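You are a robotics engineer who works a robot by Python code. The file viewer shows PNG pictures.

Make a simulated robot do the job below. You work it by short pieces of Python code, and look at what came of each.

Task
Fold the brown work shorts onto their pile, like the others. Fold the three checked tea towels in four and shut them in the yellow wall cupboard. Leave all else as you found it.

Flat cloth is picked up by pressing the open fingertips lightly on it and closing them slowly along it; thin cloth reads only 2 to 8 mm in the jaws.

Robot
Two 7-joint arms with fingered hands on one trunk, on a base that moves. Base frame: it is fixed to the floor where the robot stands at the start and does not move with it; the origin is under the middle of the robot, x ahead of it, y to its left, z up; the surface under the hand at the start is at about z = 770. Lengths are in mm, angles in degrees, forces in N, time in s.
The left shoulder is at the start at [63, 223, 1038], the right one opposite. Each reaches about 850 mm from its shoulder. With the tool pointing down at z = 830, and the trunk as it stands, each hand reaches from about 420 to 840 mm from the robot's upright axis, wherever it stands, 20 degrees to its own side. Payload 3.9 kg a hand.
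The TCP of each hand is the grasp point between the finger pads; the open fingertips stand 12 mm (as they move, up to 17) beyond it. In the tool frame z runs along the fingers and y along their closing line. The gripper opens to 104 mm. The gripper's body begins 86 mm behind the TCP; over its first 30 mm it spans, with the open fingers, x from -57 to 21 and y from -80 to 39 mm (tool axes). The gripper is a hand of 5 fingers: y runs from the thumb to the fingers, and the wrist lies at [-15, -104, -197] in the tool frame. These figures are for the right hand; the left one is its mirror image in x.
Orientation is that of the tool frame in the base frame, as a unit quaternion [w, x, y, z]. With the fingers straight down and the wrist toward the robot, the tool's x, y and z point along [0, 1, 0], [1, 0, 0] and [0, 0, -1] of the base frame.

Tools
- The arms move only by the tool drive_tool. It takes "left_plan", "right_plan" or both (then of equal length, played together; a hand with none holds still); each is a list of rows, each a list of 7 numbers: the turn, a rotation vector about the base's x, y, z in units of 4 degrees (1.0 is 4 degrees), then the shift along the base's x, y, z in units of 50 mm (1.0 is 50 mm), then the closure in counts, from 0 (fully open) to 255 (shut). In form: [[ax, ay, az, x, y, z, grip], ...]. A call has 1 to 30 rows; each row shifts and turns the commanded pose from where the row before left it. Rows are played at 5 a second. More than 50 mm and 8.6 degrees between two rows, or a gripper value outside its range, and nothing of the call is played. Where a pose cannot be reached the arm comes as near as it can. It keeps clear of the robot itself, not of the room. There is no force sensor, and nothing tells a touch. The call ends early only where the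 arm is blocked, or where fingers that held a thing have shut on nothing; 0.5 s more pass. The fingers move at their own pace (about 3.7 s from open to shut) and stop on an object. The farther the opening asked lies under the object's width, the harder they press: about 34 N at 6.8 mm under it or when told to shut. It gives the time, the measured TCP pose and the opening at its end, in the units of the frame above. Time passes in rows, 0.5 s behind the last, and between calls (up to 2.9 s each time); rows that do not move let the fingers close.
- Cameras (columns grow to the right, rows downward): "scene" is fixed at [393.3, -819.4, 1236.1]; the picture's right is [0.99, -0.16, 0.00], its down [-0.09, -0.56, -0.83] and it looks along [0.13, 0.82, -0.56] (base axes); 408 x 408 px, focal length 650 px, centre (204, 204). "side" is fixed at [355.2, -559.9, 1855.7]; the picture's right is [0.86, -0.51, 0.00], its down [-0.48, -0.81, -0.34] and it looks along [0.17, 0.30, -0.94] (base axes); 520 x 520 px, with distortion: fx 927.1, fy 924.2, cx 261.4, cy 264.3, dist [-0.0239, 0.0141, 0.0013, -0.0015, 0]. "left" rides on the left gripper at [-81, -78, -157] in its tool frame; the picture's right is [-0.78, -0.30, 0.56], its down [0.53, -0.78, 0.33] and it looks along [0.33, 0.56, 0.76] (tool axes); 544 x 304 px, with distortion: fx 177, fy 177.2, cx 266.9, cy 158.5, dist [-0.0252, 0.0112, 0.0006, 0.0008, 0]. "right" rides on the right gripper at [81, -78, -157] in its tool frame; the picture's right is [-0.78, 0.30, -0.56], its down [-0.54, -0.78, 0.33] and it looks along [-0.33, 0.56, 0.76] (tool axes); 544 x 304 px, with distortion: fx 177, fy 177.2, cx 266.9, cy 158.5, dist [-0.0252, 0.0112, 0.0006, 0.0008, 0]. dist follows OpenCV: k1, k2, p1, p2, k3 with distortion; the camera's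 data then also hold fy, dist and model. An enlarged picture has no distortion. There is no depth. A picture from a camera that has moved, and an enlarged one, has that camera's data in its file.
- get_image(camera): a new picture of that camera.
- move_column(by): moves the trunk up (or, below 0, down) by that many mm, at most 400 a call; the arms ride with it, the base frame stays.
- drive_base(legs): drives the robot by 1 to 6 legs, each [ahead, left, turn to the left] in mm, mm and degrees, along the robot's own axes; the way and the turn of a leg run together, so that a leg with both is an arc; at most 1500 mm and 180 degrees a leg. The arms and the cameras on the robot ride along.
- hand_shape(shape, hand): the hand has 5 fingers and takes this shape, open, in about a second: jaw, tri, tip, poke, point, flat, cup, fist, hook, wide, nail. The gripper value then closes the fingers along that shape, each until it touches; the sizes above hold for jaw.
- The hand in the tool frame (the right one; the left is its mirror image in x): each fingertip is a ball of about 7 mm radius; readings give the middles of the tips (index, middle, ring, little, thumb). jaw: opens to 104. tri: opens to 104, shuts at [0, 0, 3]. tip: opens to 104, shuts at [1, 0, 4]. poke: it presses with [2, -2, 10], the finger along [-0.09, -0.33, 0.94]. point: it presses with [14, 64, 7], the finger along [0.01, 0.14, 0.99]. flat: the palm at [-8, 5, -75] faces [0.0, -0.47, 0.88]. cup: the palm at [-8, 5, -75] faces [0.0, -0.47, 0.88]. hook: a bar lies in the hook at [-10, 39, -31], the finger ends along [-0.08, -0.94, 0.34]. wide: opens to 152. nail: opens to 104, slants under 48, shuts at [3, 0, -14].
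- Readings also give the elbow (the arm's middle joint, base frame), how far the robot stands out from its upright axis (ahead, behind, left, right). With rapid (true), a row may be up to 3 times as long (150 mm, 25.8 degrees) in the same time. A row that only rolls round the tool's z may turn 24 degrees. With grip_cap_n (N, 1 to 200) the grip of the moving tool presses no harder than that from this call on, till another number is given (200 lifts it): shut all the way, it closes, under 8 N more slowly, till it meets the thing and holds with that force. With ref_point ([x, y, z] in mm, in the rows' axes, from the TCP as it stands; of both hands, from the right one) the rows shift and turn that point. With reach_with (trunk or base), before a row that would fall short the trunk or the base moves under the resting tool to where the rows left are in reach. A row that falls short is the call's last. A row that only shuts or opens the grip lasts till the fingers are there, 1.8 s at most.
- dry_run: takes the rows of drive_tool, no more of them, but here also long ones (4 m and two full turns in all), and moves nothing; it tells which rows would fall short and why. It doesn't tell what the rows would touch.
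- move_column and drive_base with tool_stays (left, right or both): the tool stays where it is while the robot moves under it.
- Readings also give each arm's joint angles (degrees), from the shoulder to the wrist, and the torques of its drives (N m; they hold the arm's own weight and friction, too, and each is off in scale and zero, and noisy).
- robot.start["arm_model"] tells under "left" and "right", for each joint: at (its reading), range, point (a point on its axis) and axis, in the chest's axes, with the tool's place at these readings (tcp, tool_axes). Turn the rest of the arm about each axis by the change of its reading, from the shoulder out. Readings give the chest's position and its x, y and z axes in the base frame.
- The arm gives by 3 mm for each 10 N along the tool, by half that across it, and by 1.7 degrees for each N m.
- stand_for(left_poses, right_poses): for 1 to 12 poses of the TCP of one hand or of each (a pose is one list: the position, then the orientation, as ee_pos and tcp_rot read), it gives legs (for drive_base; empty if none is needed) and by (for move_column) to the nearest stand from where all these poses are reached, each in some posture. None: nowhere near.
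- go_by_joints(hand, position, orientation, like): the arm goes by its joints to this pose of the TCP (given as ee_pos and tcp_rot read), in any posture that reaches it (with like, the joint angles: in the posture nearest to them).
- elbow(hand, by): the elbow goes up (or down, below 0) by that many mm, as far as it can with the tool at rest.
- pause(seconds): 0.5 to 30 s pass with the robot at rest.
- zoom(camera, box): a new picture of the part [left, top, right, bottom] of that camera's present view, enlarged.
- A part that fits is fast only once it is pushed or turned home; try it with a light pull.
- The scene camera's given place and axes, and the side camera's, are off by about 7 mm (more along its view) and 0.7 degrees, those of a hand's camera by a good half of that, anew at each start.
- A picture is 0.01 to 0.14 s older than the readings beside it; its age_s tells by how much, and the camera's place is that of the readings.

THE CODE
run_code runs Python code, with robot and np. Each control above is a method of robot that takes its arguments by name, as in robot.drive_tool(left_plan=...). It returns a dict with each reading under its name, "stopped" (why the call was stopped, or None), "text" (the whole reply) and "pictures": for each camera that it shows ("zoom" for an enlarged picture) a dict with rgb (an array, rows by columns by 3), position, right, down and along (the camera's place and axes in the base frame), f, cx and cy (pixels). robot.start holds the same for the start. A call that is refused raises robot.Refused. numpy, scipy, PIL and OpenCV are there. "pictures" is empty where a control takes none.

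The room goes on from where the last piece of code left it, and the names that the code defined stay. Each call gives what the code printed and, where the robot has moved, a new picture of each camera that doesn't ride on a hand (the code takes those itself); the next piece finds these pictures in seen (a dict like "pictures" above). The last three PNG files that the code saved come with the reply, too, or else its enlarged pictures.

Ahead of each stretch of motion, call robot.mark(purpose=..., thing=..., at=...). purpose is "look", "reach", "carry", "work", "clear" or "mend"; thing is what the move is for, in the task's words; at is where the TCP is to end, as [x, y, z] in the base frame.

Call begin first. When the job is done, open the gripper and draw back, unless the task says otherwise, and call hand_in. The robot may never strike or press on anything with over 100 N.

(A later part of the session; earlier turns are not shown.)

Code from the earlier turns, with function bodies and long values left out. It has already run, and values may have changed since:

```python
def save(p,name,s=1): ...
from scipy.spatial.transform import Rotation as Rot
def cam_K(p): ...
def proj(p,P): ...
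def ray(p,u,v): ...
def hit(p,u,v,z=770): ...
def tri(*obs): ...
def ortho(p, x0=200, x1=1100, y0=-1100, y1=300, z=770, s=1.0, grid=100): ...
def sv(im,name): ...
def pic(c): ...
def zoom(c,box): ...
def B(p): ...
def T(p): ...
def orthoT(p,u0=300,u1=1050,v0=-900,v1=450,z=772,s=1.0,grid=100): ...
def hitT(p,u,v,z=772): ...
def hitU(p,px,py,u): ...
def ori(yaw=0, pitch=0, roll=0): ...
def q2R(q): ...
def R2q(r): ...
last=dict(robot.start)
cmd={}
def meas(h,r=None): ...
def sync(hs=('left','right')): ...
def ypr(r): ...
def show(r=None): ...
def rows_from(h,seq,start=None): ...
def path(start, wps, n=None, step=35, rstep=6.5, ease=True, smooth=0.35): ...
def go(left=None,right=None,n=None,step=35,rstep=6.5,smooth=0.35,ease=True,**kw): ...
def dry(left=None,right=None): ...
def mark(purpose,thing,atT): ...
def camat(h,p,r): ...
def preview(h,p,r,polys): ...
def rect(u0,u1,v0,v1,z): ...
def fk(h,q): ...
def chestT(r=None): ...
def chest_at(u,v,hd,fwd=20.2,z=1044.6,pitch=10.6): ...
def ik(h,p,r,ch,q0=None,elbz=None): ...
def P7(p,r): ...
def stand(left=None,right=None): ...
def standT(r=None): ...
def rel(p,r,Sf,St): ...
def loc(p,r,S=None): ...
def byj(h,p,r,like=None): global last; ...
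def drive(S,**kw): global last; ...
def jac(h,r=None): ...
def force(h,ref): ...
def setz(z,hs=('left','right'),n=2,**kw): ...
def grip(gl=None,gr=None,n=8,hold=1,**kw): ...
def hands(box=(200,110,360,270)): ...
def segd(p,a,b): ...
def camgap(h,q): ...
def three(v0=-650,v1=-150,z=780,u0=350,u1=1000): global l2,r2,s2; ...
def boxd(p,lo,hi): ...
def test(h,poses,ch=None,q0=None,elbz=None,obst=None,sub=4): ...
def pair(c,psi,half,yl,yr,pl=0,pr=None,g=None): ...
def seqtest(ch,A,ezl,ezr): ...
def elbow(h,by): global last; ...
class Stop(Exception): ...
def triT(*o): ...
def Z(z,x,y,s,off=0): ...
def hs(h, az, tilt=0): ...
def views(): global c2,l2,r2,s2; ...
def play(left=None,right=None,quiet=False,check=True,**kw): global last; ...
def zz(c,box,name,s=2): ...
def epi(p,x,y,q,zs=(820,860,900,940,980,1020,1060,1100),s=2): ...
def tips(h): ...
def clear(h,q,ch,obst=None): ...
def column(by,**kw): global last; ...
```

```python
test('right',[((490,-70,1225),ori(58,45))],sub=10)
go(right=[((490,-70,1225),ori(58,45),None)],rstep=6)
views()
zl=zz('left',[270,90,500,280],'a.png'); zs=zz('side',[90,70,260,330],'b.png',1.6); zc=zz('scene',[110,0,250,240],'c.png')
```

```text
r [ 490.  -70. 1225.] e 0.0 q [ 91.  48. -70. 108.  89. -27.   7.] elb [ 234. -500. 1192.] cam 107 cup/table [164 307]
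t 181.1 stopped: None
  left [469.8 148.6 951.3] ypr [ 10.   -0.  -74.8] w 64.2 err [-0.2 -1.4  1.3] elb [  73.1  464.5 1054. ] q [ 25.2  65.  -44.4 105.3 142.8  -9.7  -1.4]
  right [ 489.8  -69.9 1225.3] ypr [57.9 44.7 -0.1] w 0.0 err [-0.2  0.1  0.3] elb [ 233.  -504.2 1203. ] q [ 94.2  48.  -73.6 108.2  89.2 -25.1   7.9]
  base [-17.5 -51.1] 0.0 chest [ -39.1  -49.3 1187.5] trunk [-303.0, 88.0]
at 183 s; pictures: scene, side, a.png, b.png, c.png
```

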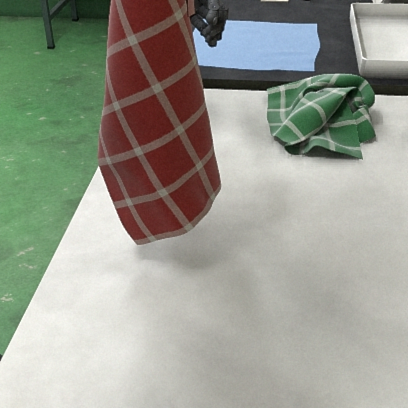

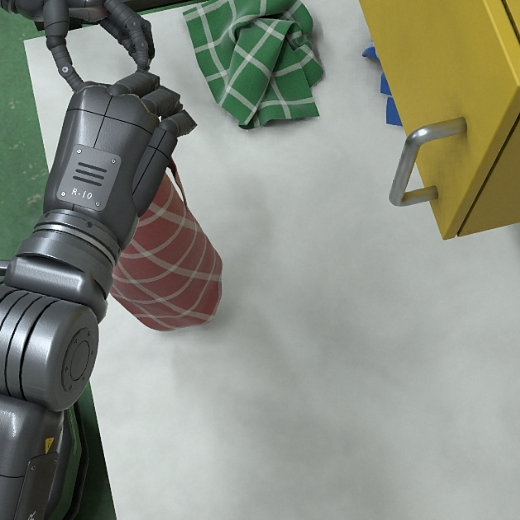

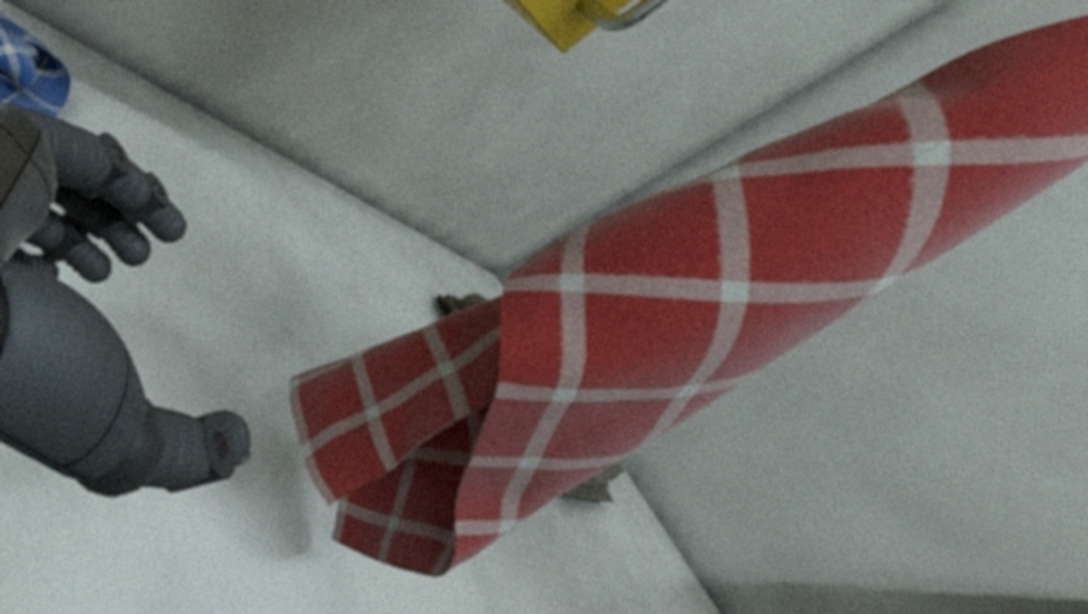

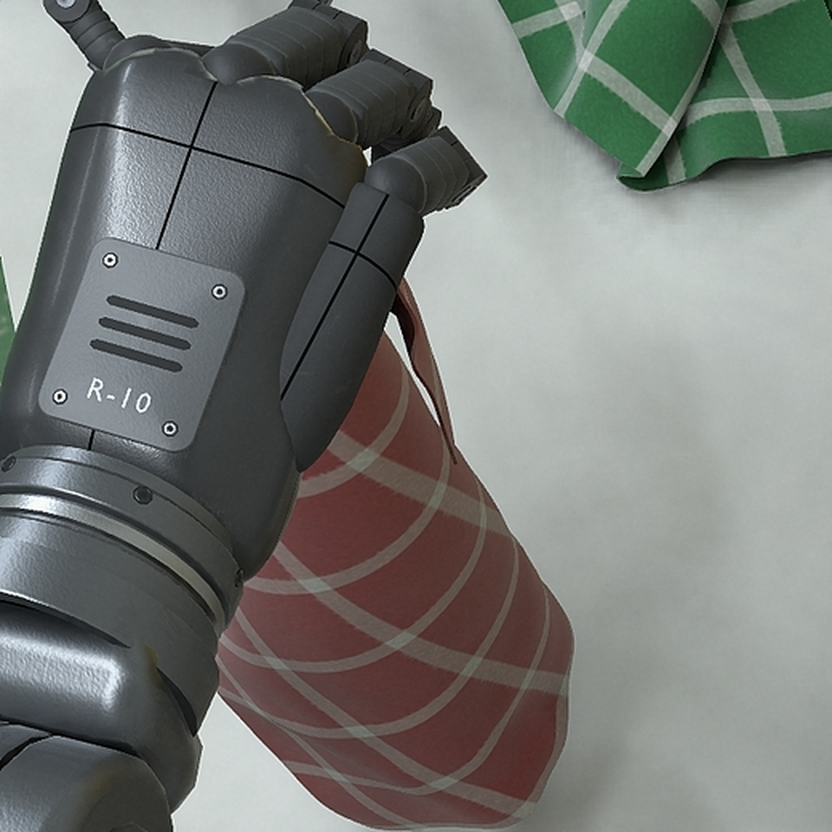

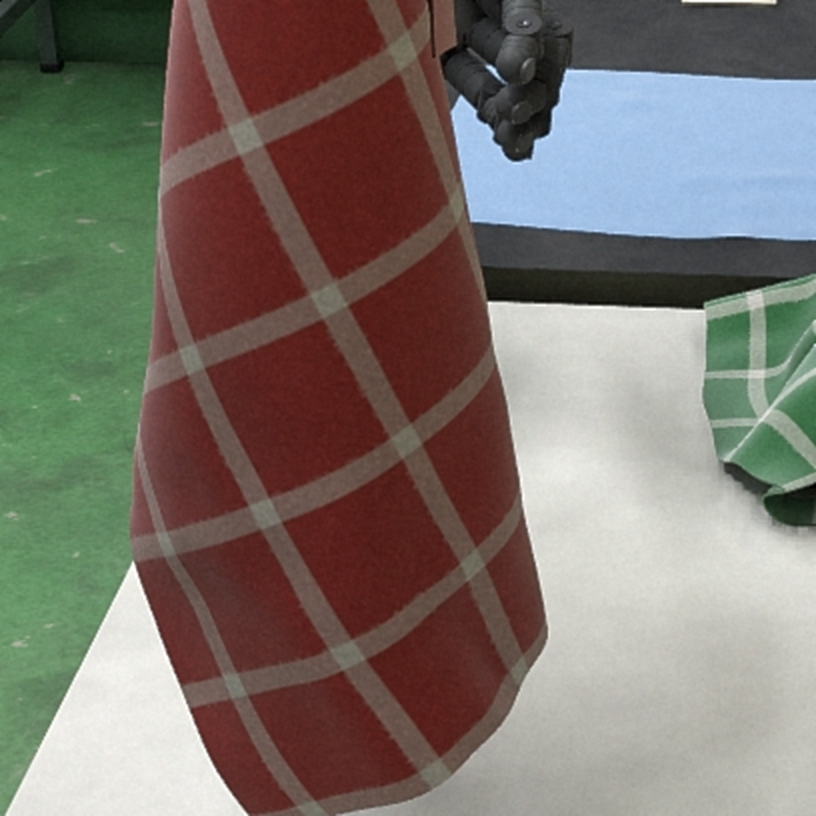

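```python
print('curl',triT((zl,293/2,380/2),(zc,547/2,635/2)),triT((zl,293/2,380/2),(zs,573/1.6,650/1.6)))
print('A',triT((zl,334/2,538/2),(c2,138,245)))
cu=triT((zl,293/2,380/2),(zc,547/2,635/2))[0]
for z in (800,820,840,860,880):
    P=hitT(zl,330/2,500/2,z); a=hitT(zl,372/2,410/2,z+45); print(z,P,np.linalg.norm(P-cu),np.linalg.norm(P-cmd['right'][0]))
zl_prev=zl; pr_prev=meas('right')[0]
```

```text
curl (array([547.8, -65.8, 839.7]), [3.3, 3.3]) (array([547.2, -75.4, 832.8]), [1.9, 1.9])
A (array([ 459. , -119.6,  791.3]), [5.3, 5.3])
800 [ 476.8 -118.6  800. ] 96.92346716598207 427.9722156575444
820 [469.  -90.4 820. ] 84.82581281635508 406.0564293076903
840 [461.2 -62.2 840. ] 86.64828840114167 386.1536967579191
860 [453.4 -34.  860. ] 101.64487481497312 368.59025840072684
880 [445.6  -5.8 880. ] 125.16661935143784 353.71475370195446
at 183 s; pictures: none, as the robot has not moved
```

```python
wR=[((520,10,1315),ori(58,45),None)]
wL=[((420,120,925),hs('left',-50,5),100)]
test('right',wR); test('left',wL+[((495,15,940),hs('left',-45,0))])
mark('reach','second corner of the red tea towel',(495,15,940))
go(left=wL,right=wR,step=20)
views()
zl=zz('left',[230,90,460,280],'a.png'); zs=zz('side',[90,0,330,260],'b.png',1.6); zc=zz('scene',[110,0,270,160],'c.png')
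```

```text
r [ 520.   10. 1315.] e 0.0 q [105.  31. -73.  91.  90. -32.  12.] elb [ 283. -420. 1258.] cam 107 cup/table [172 332]
   l [420. 120. 925.] e 0.0 q [ -4.  48. -34. 123. 127.  33.  -4.] elb [ -5. 413. 959.] cam 107 cup/table [297  93]
   l [495.  15. 940.] e 0.0 q [ 13.  24. -44. 110. 127.  41. -15.] elb [ 73. 298. 891.] cam 107 cup/table [302  93]
t 185.1 stopped: None
  left [419.8 118.8 926.3] ypr [ 41.   -0.9 -85.1] w 64.5 err [-0.2 -1.2  1.3] elb [  0.5 416.5 968. ] q [ -2.1  49.9 -36.3 123.  126.2  34.7  -1.3]
  right [ 518.7   10.9 1315.7] ypr [57.9 44.7 -0.1] w 0.0 err [-1.3  0.9  0.7] elb [ 284.8 -420.5 1258. ] q [104.2  30.1 -72.1  91.   88.7 -32.5  12.4]
  base [-17.5 -51.1] 0.0 chest [ -39.6  -49.2 1189.1] trunk [-303.0, 88.0]
at 187 s; pictures: scene, side, a.png, b.png, c.png
```

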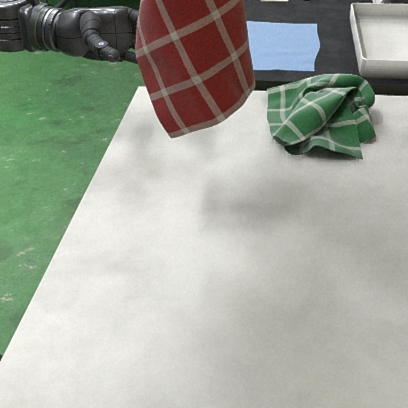

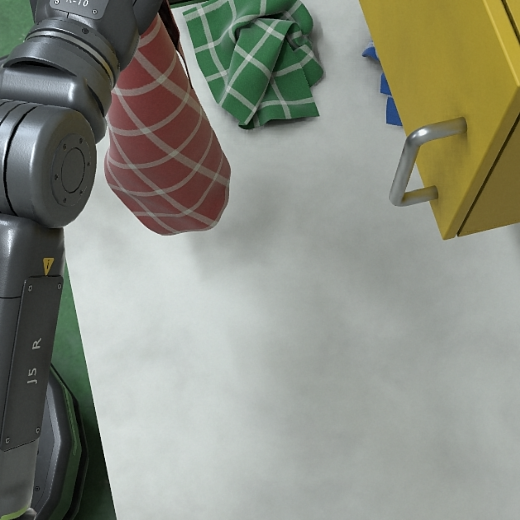

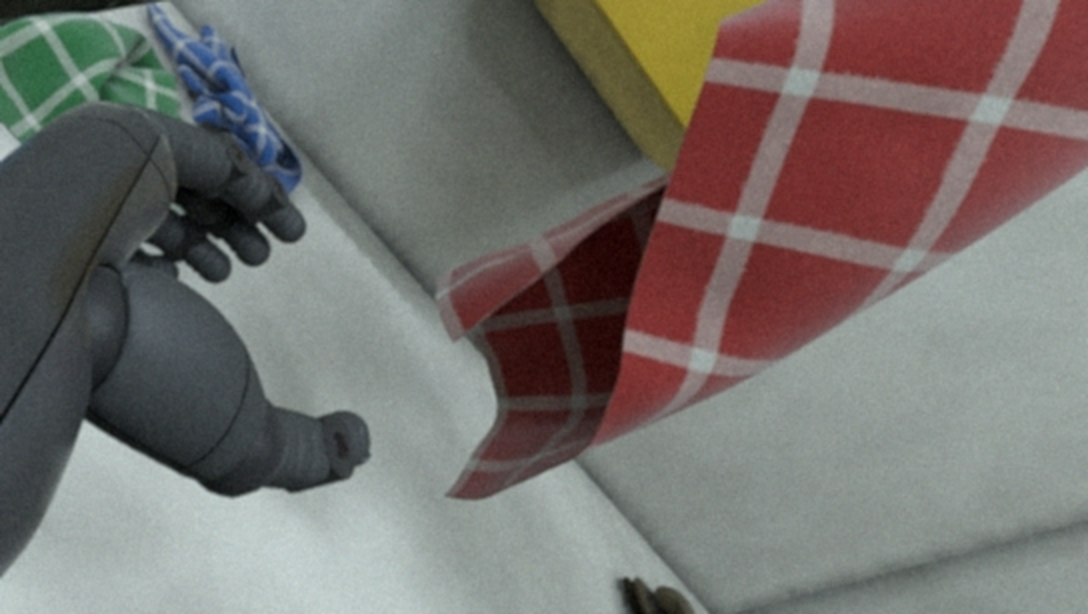

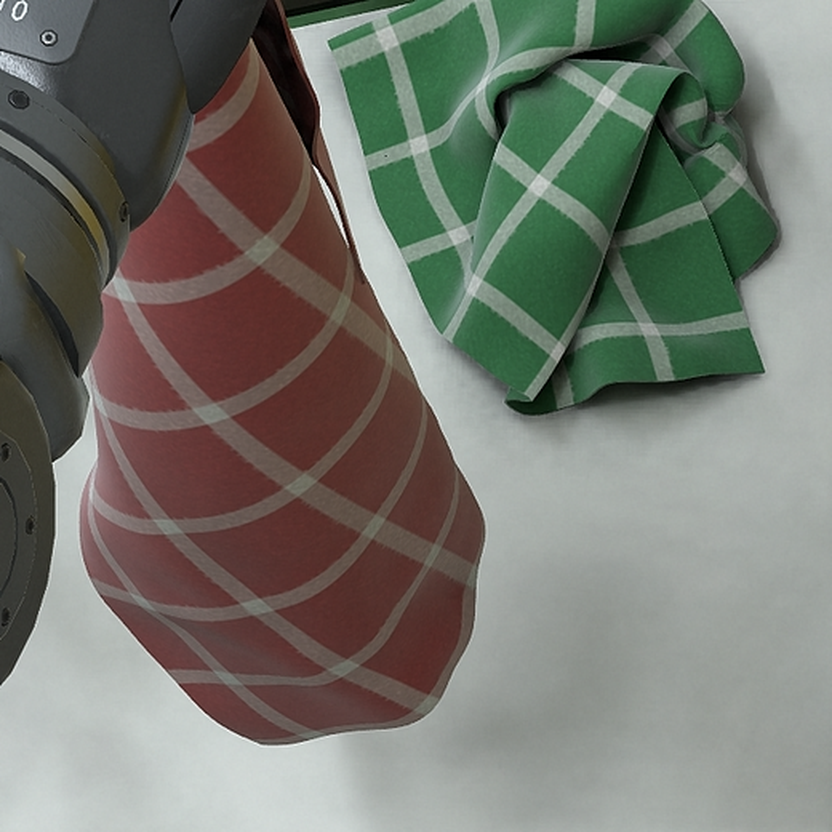

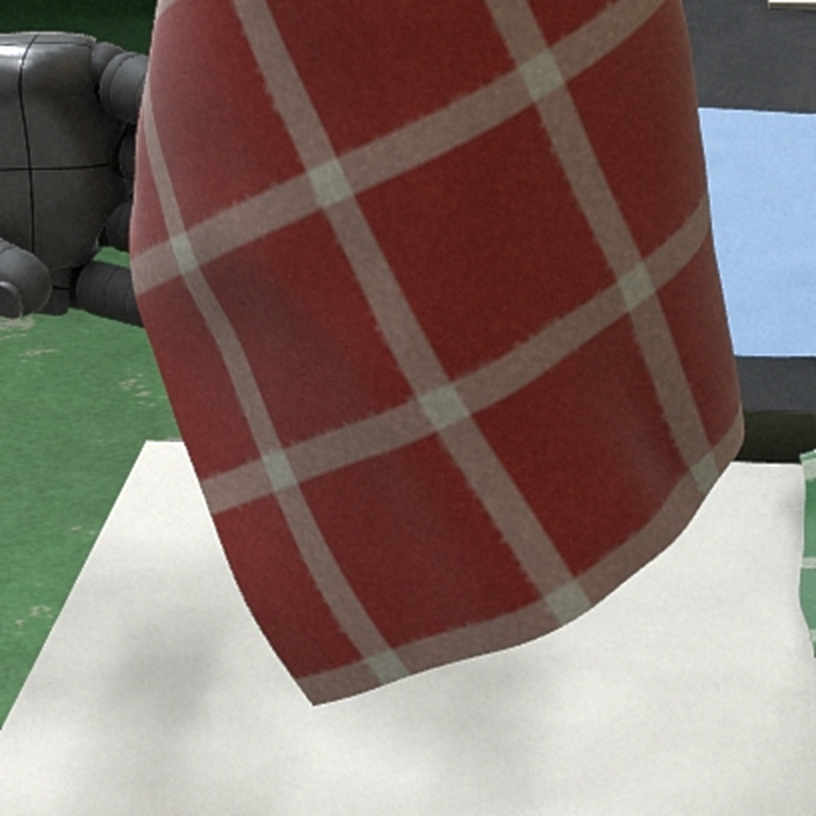

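```python
def shifted(p,d):
    q=dict(p); q['position']=p['position']+B(d); return q
zp=shifted(zl_prev,meas('right')[0]-pr_prev)
print('E',triT((zp,330/2,500/2),(zl,455/2,340/2)))
print('stripe end on DE edge',triT((zp,392/2,468/2),(zl,548/2,268/2)))
print('A',triT((zp,334/2,538/2),(zl,446/2,494/2)),triT((zc,314/2,704/2),(zl,446/2,494/2)))
print('stripe end on bottom edge',triT((zp,302/2,450/2),(zl,437/2,298/2)))
print('near wall',triT((zp,457/2,527/2),(zl,624/2,340/2)),triT((zp,470/2,463/2),(zl,658/2,212/2)))
print(T(zl['position']))
```

```text
E (array([484.1,  42.3, 944.6]), [2.2, 2.2])
stripe end on DE edge (array([483.3,  51. , 995.7]), [1.7, 1.7])
A (array([481.3, -31. , 885.9]), [2.0, 2.0]) (array([489.4, -35.2, 881.3]), [2.1, 2.1])
stripe end on bottom edge (array([514. ,  49.1, 941.4]), [1.9, 1.9])
near wall (array([ 452.7,   28.1, 1004.3]), [1.9, 1.9]) (array([ 469.5,   56.8, 1038.6]), [1.2, 1.2])
[ 264.2  182.7 1021.4]
at 187 s; pictures: none, as the robot has not moved
```

```python
wL=[((440,85,950),hs('left',-36,0),125),((496,47,957),hs('left',-35,0),130)]
test('left',wL)
go(left=wL,step=20,quiet=True)
zl=zz('left',[200,110,360,270],'b.png')
grip(255,None,n=7,hold=2,grip_cap_n=12)
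print(last['left_fingertips'])
zl=zz('left',[200,110,360,270],'a.png')
```

```text
l [440.  85. 950.] e 0.0 q [  2.  32. -41. 122. 122.  51. -12.] elb [ 17. 340. 904.] cam 107 cup/table [355  98]
   l [496.  47. 957.] e 0.0 q [ 12.  23. -43. 113. 126.  52. -17.] elb [ 70. 292. 889.] cam 107 cup/table [302 110]
t 194.6 stopped: None
  left [496.5  45.9 957.1] ypr [ 35.6  19.5 -89.9] w 7.0 err [ 0.5 -1.1  0.1] elb [ 70.1 290.8 890. ] q [ 12.3  23.5 -42.7 113.  125.8  51.9 -17.2]
  right [ 519.6    9.8 1315. ] ypr [57.9 44.8 -0.1] w 0.0 err [-0.4 -0.2  0. ] elb [ 284.8 -420.5 1258. ] q [104.2  30.1 -72.1  91.   88.7 -32.4  12.4]
  base [-17.5 -51.1] 0.0 chest [ -39.2  -50.  1189.1] trunk [-303.0, 88.0]
[[-6.1, 8.1, 4.7], [11.0, 9.8, 2.3], [26.7, 6.9, 1.7], [42.2, 8.9, -11.4], [0.1, -2.4, -0.1]]
at 195 s; pictures: scene, side, b.png, a.png
```

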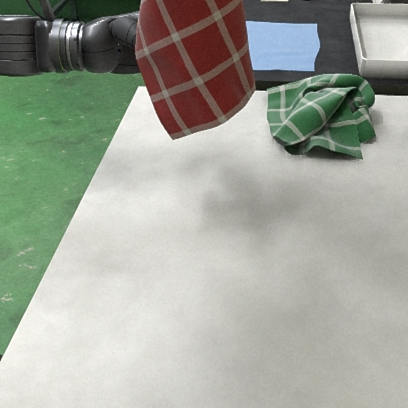

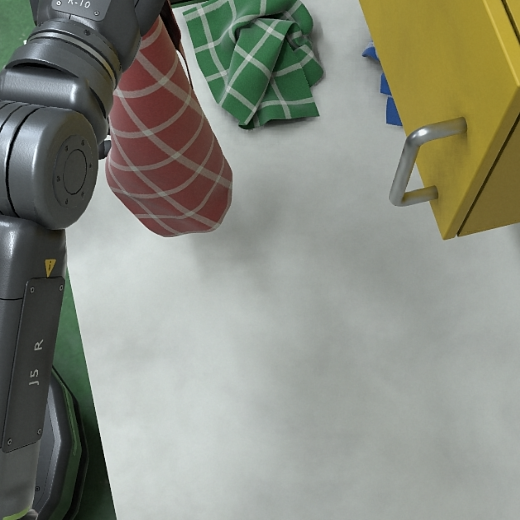

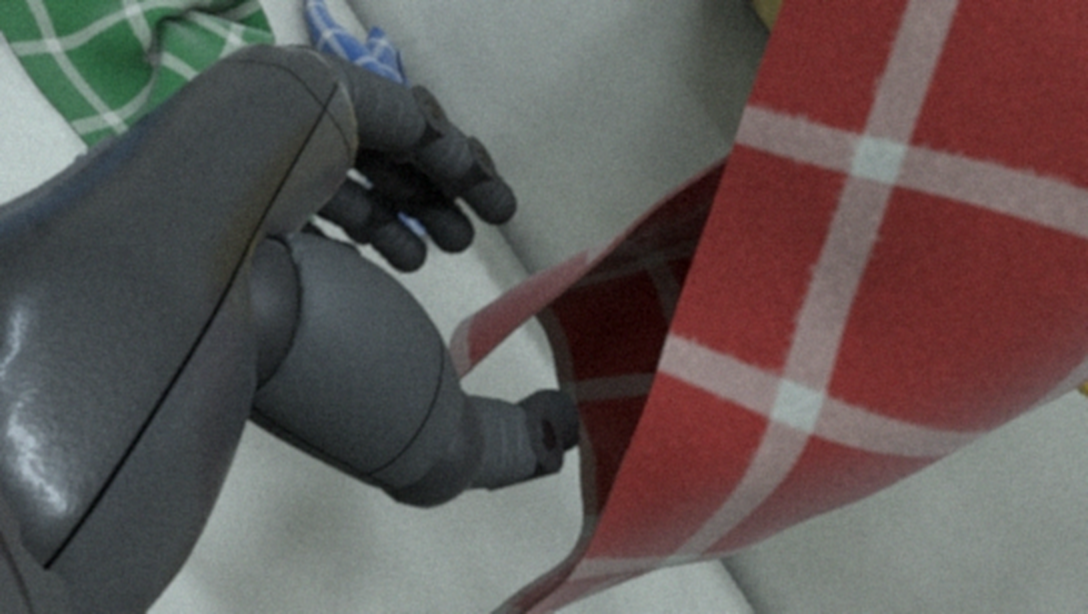

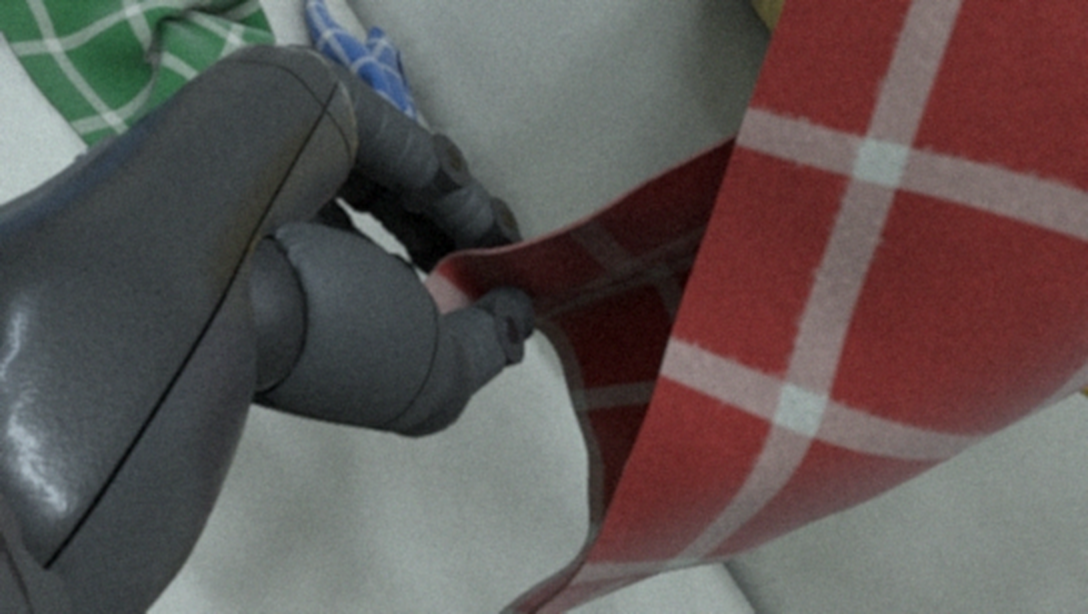

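```python
wL=[((485,130,985),ori(-25,45,-40),None),((500,135,1090),ori(-20,30,0),None)]
wR=[((510,-110,1200),ori(40,40),None),((500,-220,1090),ori(20,30),None)]
test('right',wR); test('left',wL)
mark('work','red tea towel: spread it',(500,135,1090))
go(left=wL,right=wR,step=25)
views()
```

```text
r [ 510. -110. 1200.] e 0.0 q [ 93.  50. -73. 115.  55. -38.  42.] elb [ 224. -511. 1199.] cam 107 cup/table [166 314]
   r [ 500. -220. 1090.] e 0.0 q [ 83.  62. -75. 125.  39. -51.  58.] elb [ 167. -553. 1168.] cam 107 cup/table [174 283]
   l [485. 130. 985.] e 0.0 q [ 37.  67. -57. 116. 149.  15. -42.] elb [  93.  469. 1076.] cam 107 cup/table [252 132]
   l [ 500.  135. 1090.] e 40.1 q [ 132.   59. -145.  123.  162.   27.  -54.] elb [ 146.  451. 1290.] cam 107 cup/table [228 226]
DRY: left hand would fall short: row 15, 16, 17, 18 (row 15: joint 3, 5 at its end (1 is at the shoulder); short by 14.0 mm and 5.0 degrees; another posture of the arm reaches the last pose; with reach_with the robot looks for a place from which the rows are in reach)
left fingertips at the last pose, as now bent (base frame): [[521.0, -20.0, 1091.0], [532.0, -7.0, 1093.0], [538.0, 8.0, 1093.0], [543.0, 23.0, 1105.0], [515.0, -8.0, 1089.0]]
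right fingertips at the last pose, as now bent (base frame): [[425.0, -341.0, 1088.0], [425.0, -361.0, 1088.0], [420.0, -376.0, 1090.0], [417.0, -393.0, 1102.0], [418.0, -351.0, 1087.0]]
Traceback (most recent call last):
  File "code72", line 6, in <module>
    go(left=wL,right=wR,step=25)
    ~~^^^^^^^^^^^^^^^^^^^^^^^^^^
  File "code7", line 68, in go
    return play(**{h:path(cmd[h],w,n,step,rstep,ease,smooth) for h,w in W.items()},**kw)
  File "code52", line 12, in play
    if not t.startswith('every'): print('DRY:',t); raise Stop()
                                                   ^^^^^^^^^^^^
Stop
at 195 s; pictures: scene, side
```

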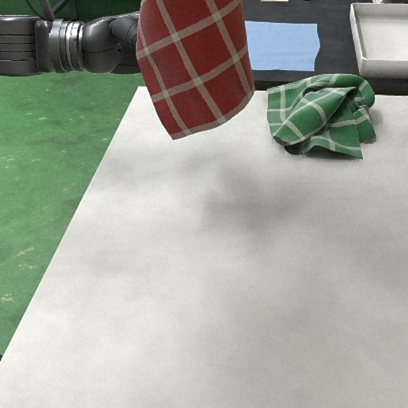

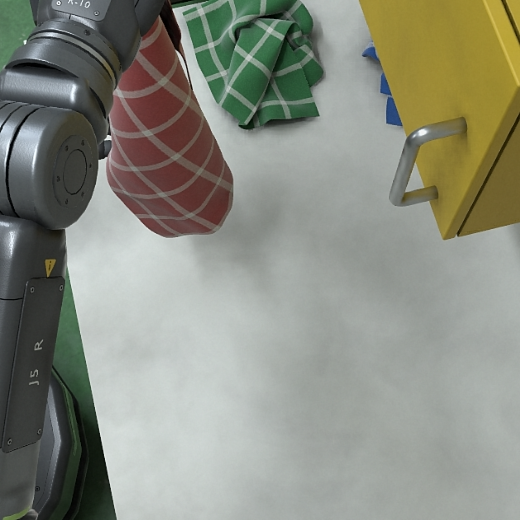

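```python
def jpath(h,qs,n,g=None,ch=None):
    c,Rc=ch or chestT(); Q=[np.array(last[h+'_joint angles'],float)]+[np.array(q,float) for q in qs]
    s=np.concatenate([[0],np.cumsum([np.linalg.norm(Q[i+1]-Q[i]) for i in range(len(Q)-1)])]); s/=s[-1]
    def P(q): t,Rm,_=fk(h,q); return Rc@t+c, Rot.from_matrix(Rc@Rm)
    p0,r0_=P(Q[0]); dp=cmd[h][0]-p0; dr=cmd[h][1]*r0_.inv(); out=[]
    for i in range(1,n+1):
        t=i/n; t=t-0.3*np.sin(2*np.pi*t)/(2*np.pi); q=np.array([np.interp(t,s,[x[k] for x in Q]) for k in range(7)])
        p,r=P(q); gg=cmd[h][2] if g is None else cmd[h][2]+(g-cmd[h][2])*min(1,t*1.2)
        out.append((p+dp*(1-t),Rot.from_rotvec(dr.as_rotvec()*(1-t))*r,gg))
    return out
def rowmax(h,s):
    rr=np.array(rows_from(h,s)); return np.linalg.norm(rr[:,:3],axis=1).max()*4,np.linalg.norm(rr[:,3:6],axis=1).max()*50
qt,e,pts=ik('left',(500,135,1090),ori(-35,25),chestT(),[55,60,-50,115,100,-40,-5]); print(qt,e,pts[3])
n=20
sL=jpath('left',[qt],n); sR=path(cmd['right'],[((510,-110,1200),ori(40,35),None),((500,-220,1090),ori(35,25),None)],n)
for a,b in list(zip(sL,sR))[::2]: print(a[0],ypr(a[1]),round(np.linalg.norm(a[0]-b[0])))
print(rowmax('left',sL),rowmax('right',sR))
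print(robot.dry_run(left_plan=rows_from('left',sL),right_plan=rows_from('right',sR))['text'][:300])
```

```text
[ 63.8  59.7 -48.  115.1  68.2 -51.3  17.1] 0.0009139048276709933 [ 163.7  450.3 1115.9]
[499.9  40.7 979.3] [-72.7 124.6 -85.5] 331
[ 502.2   25.6 1022.6] [-72.4 117.6 -76.2] 272
[ 496.7    6.5 1063.9] [-71.7 108.5 -66. ] 213
[ 483.5  -14.1 1096.2] [-70.3  96.6 -55.1] 161
[ 468.1  -28.9 1110.9] [-67.6  82.1 -44.2] 132
[ 459.6  -28.1 1107.1] [-63.3  66.6 -33.9] 133
[ 462.7   -7.3 1094.8] [-57.5  52.3 -24.5] 163
[ 473.7   28.7 1085.2] [-50.9  40.9 -16.1] 212
[ 486.    70.7 1082.6] [-44.4  32.8  -8.9] 269
[ 496.1  113.3 1086.3] [-38.2  27.2  -2.8] 326
(np.float64(8.43677773225063), np.float64(23.454414654219754)) (np.float64(2.677113895971843), np.float64(21.668074452919157))
every row is in reach
left fingertips at the last pose, as now bent (base frame): [[518.0, -21.0, 1091.0], [532.0, -10.0, 1093.0], [542.0, 3.0, 1092.0], [551.0, 15.0, 1105.0], [516.0, -8.0, 1089.0]]
right fingertips at the last pose, as now bent (base frame): [[422.0, -340.0, 1087.0], [428.0, -359.0
at 196 s; pictures: scene, side
```

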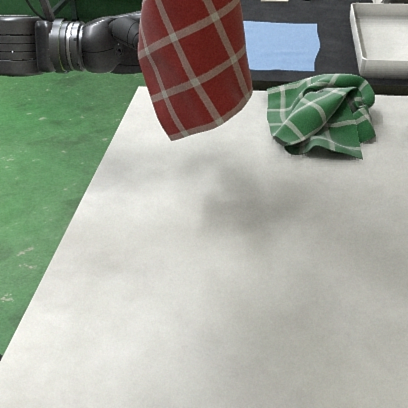

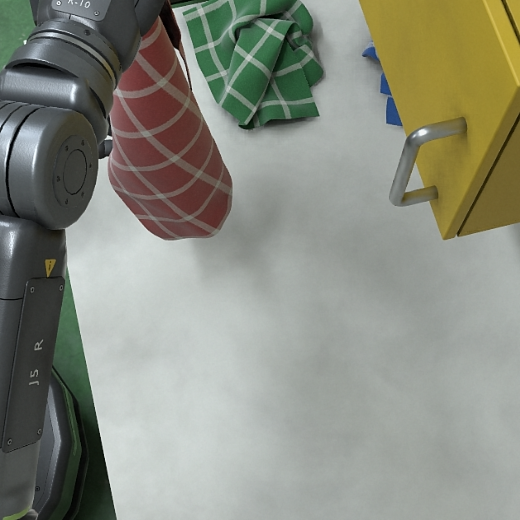

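```python
q1,e,pts=ik('left',(480,150,975),hs('left',-66,12),chestT(),[25,55,-42,110,120,5,-5]); print(q1,e,pts[3])
n=22
sL=jpath('left',[q1,qt],n); sR=path(cmd['right'],[((515,-80,1200),ori(45,38),None),((500,-220,1090),ori(35,25),None)],n)
for a,b in list(zip(sL,sR))[::2]: print(a[0],ypr(a[1]),round(np.linalg.norm(a[0]-b[0])))
print(rowmax('left',sL),rowmax('right',sR))
```

```text
[ 29.6  67.8 -53.1 114.6 145.7  13.9   1.6] 0.0011818552893881342 [  75.4  472.1 1070.3]
[497.9  49.  959.3] [-39.   90.5 -88.6] 352
[499.7  57.1 962.4] [-30.2  74.6 -86.3] 336
[498.4  73.6 964.1] [-16.3  53.3 -84.2] 323
[492.5 103.3 966.6] [  3.1  26.6 -81.7] 317
[480.  149.1 974.3] [ 24.   -0.1 -78. ] 327
[ 467.9  105.7 1024.1] [-29.6  40.8 -69.2] 264
[ 453.1   78.8 1048.6] [-42.7  42.9 -54. ] 241
[ 449.3   72.2 1056.3] [-45.1  37.4 -38.8] 247
[ 458.2   81.7 1060.2] [-43.8  31.9 -25.3] 270
[ 474.   100.2 1068. ] [-41.   28.  -13.9] 300
[ 491.4  122.7 1081.2] [-37.2  25.6  -4.3] 336
(np.float64(9.981696440663049), np.float64(36.51321854588191)) (np.float64(1.9641914455962537), np.float64(19.764288403408248))
at 196 s; pictures: none, as the robot has not moved
```

```python
n=27
sL=jpath('left',[q1,qt],n); sR=path(cmd['right'],[((515,-90,1190),ori(45,38),None),((500,-220,1090),ori(35,25),None)],n)
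print(rowmax('left',sL))
play(left=sL,right=sR)
views()
```

```text
(np.float64(8.158127855205123), np.float64(28.410840353516303))
t 202.6 stopped: None
  left [ 500.8  134.2 1090.6] ypr [-35.2  25.    0.4] w 5.2 err [ 0.8 -0.8  0.6] elb [ 151.5  463.2 1194. ] q [ 92.4  65.8 -84.  115.1  71.2 -36.7  24.4]
  right [ 499.3 -219.3 1090.6] ypr [35.2 24.9  0. ] w 0.0 err [-0.7  0.7  0.6] elb [ 161.1 -558.2 1193. ] q [ 91.8  64.  -83.3 115.9  68.5 -37.9  28. ]
  base [-17.5 -51.1] 0.0 chest [ -39.6  -49.9 1190.6] trunk [-303.0, 88.0]
at 203 s; pictures: scene, side, a.png, b.png
```

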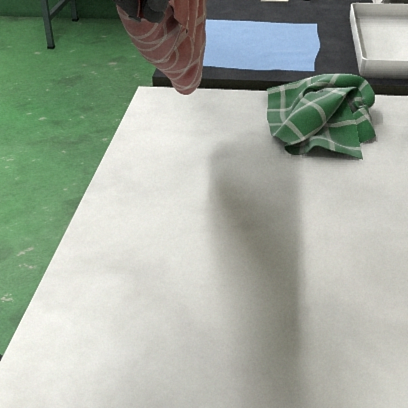

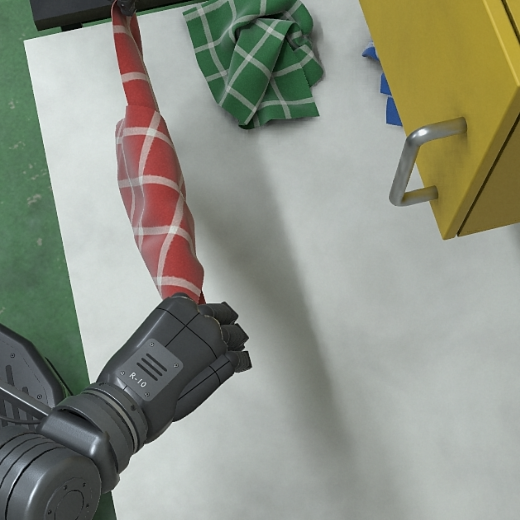

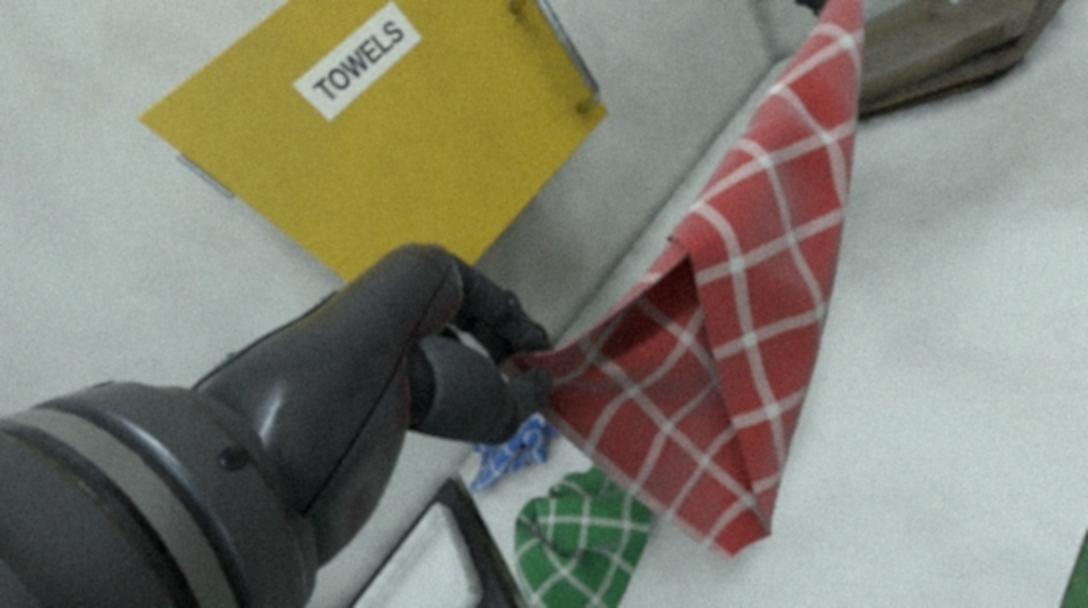

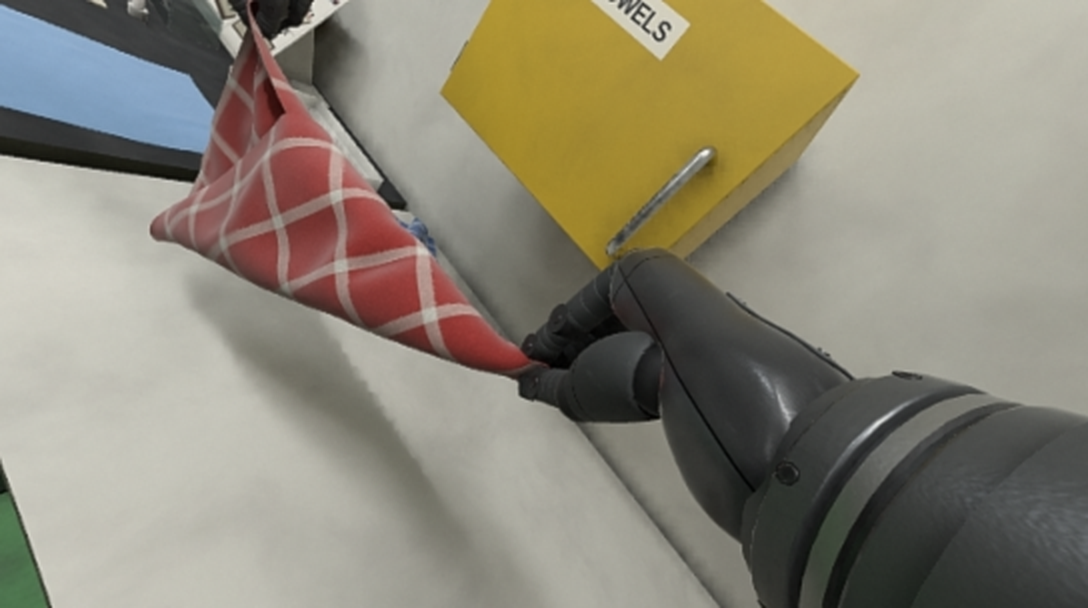

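```python
def shake(offs,**kw):
    a={h:[(cmd[h][0]+np.array(o,float),cmd[h][1],cmd[h][2]) for o in offs] for h in ('left','right')}
    return play(**a,rapid=True,check=False,**kw)
mark('work','red tea towel: shake it out',(500,135,1090))
A=75
shake([(A*.7,0,0),(0,0,0),(-A,0,0),(0,0,0),(A,0,0),(0,0,0),(-A,0,0),(0,0,0),(A*.5,0,0),(0,0,0)])
views()
```

```text
t 206.1 stopped: None
  left [ 498.9  134.  1091.6] ypr [-34.9  24.9   0.1] w 5.2 err [-1.1 -1.   1.6] elb [ 151.2  464.1 1194. ] q [ 93.3  65.9 -84.5 115.4  71.5 -36.9  24.8]
  right [ 497.5 -219.5 1091.3] ypr [35.2 25.  -0.1] w 0.0 err [-2.5  0.5  1.3] elb [ 160.4 -559.5 1196. ] q [ 93.7  64.3 -85.  116.1  68.8 -37.4  28.4]
  base [-17.5 -51.1] 0.0 chest [ -40.   -50.  1188.9] trunk [-303.0, 88.0]
at 206 s; pictures: scene, side, a.png, b.png
```

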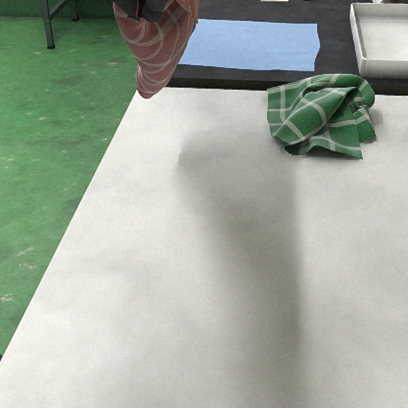

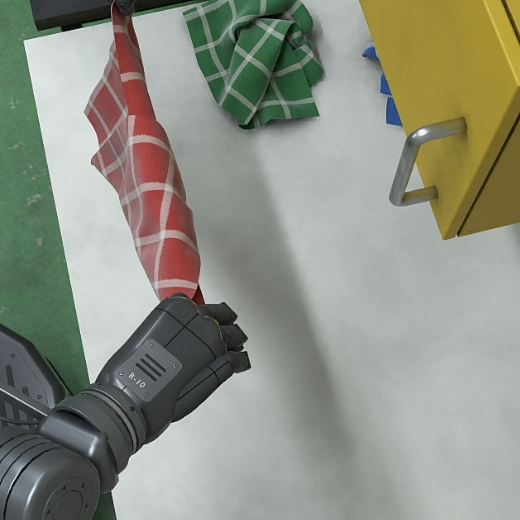

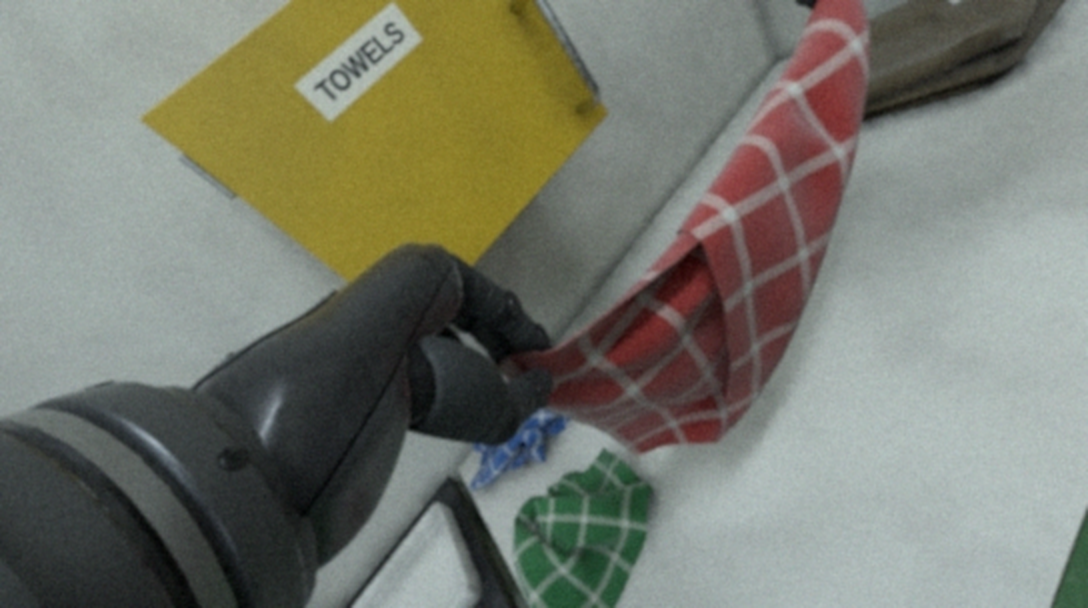

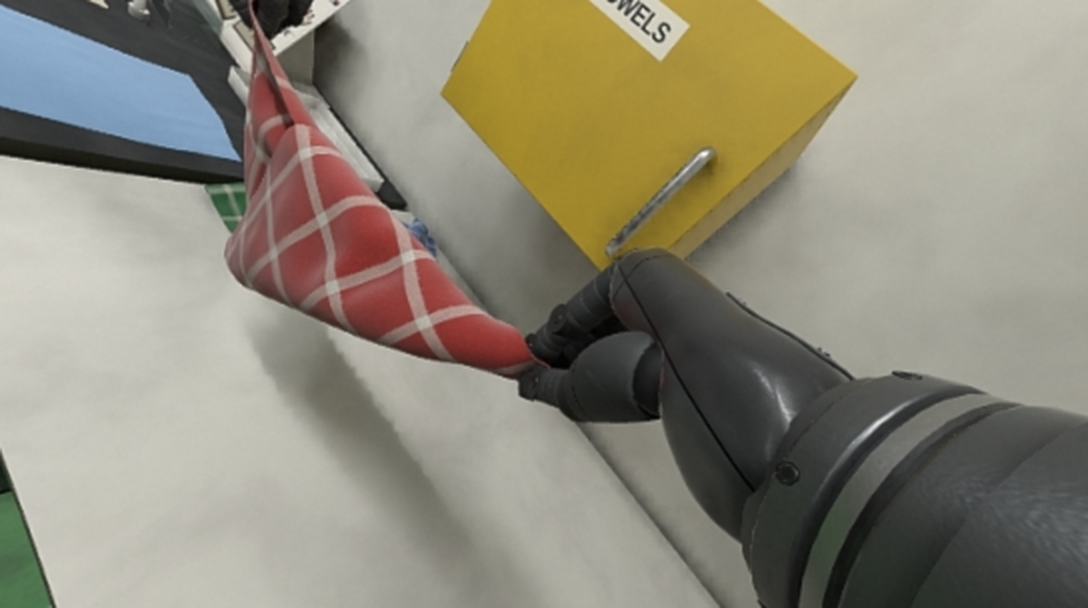

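```python
qt,e,pts=ik('right',(500,-150,1290),ori(25,115),chestT(),[60,45,-55,110,68,40,20]); print(qt,e,pts[3],camgap('right',qt))
n=18
sR=jpath('right',[qt],n)
for a in sR[::2]: print(a[0],ypr(a[1]),round(np.linalg.norm(a[0]-cmd['left'][0])))
print(rowmax('right',sR))
```

```text
[ 46.3  33.1 -44.9 109.7  77.7  42.7 -41.2] 0.0014757094312972082 [ 207.2 -438.4  998. ] 107.4002149505536
[ 500.8 -202.4 1095.1] [38.5 27.7 -0.6] 337
[ 500.8 -165.8 1108.6] [45.4 34.2 -2.4] 301
[ 498.1 -126.1 1129. ] [51.9 43.  -5.2] 264
[ 492.8  -88.5 1159.2] [56.4 54.7 -9. ] 234
[ 487.2  -64.  1197.6] [ 56.5  69.  -12.8] 227
[ 485.   -60.9 1236.3] [ 51.6  84.2 -14.2] 245
[ 487.4  -77.4 1266.1] [ 43.7  97.5 -12.2] 276
[ 492.4 -104.3 1283.1] [ 35.7 106.9  -7.9] 308
[ 497.6 -134.3 1289.6] [ 28.5 112.9  -2.8] 335
(np.float64(7.5512142047967945), np.float64(24.41275959038876))
at 206 s; pictures: none, as the robot has not moved
```

```python
mark('mend','red tea towel: unhook the corner',(500,-150,1290))
play(right=sR)
views()
```

```text
t 211.5 stopped: None
  left [ 499.3  134.9 1091.4] ypr [-35.   24.9   0.1] w 5.2 err [-0.8 -0.   1.4] elb [ 151.2  464.1 1194. ] q [ 93.3  65.9 -84.4 115.4  71.5 -37.   24.9]
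  right [ 499.9 -149.2 1290.4] ypr [ 24.7 114.9   0. ] w 0.0 err [-0.1  0.8  0.4] elb [ 178.8 -334.5  920. ] q [ 32.1  12.1 -19.8 110.3  37.5  19.3 -15.2]
  base [-17.5 -51.1] 0.0 chest [ -39.2  -48.8 1188.9] trunk [-303.0, 88.0]
at 212 s; pictures: scene, side, a.png, b.png
```

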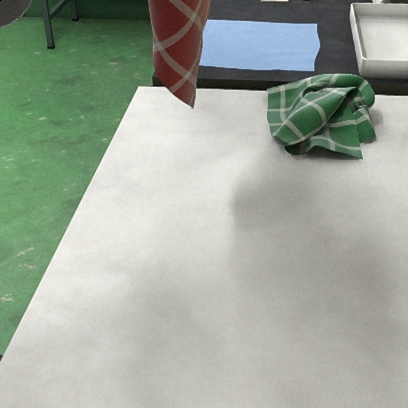

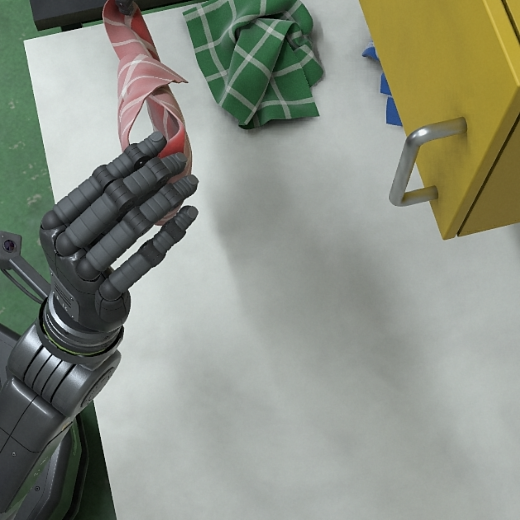

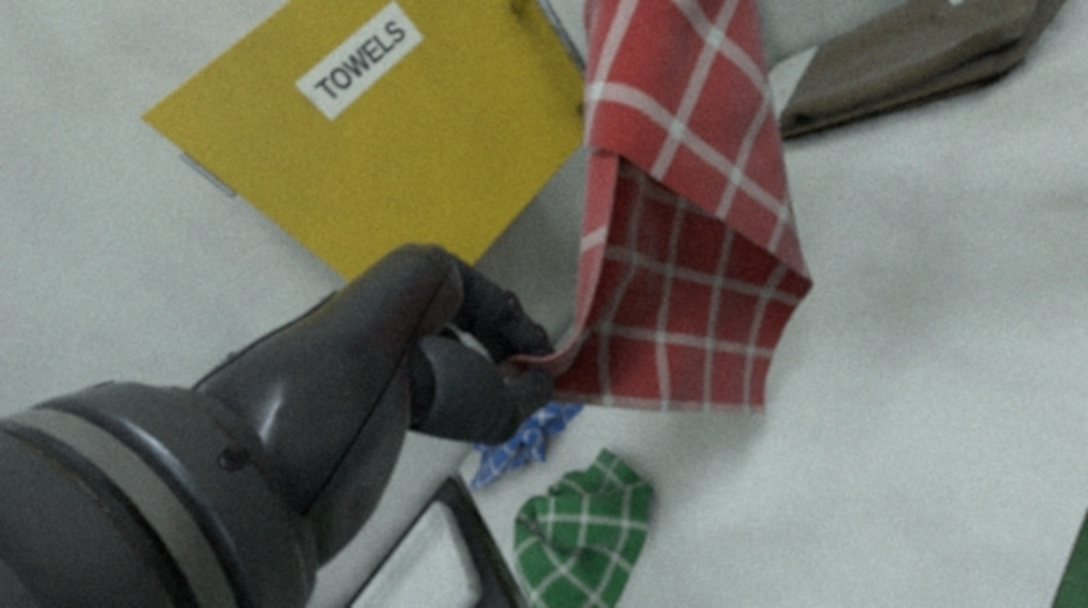

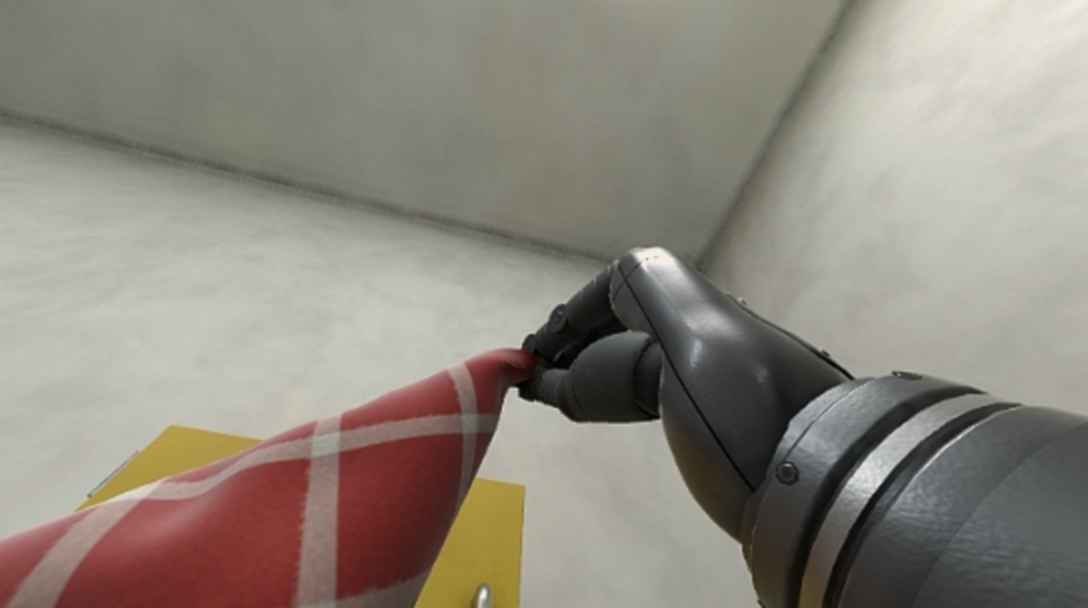

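```python
shake([(-60,0,0),(20,0,0),(95,0,-20),(20,0,0),(-70,0,0),(10,0,0),(90,0,-20),(30,0,0),(0,0,0)])
views()
```

```text
t 215.4 stopped: None
  left [ 498.9  134.1 1091.4] ypr [-35.   24.9   0.1] w 5.2 err [-1.2 -0.9  1.4] elb [ 151.2  464.1 1198. ] q [ 95.1  65.9 -86.4 115.6  71.4 -36.5  25.6]
  right [ 497.7 -149.  1290.6] ypr [ 24.8 114.9  -0.2] w 0.0 err [-2.3  1.   0.6] elb [ 177.5 -333.9  919. ] q [ 31.9  11.9 -19.5 110.7  36.4  19.  -14.3]
  base [-17.5 -51.1] 0.0 chest [ -39.   -48.8 1188.3] trunk [-303.0, 88.0]
at 216 s; pictures: scene, side, a.png, b.png
```

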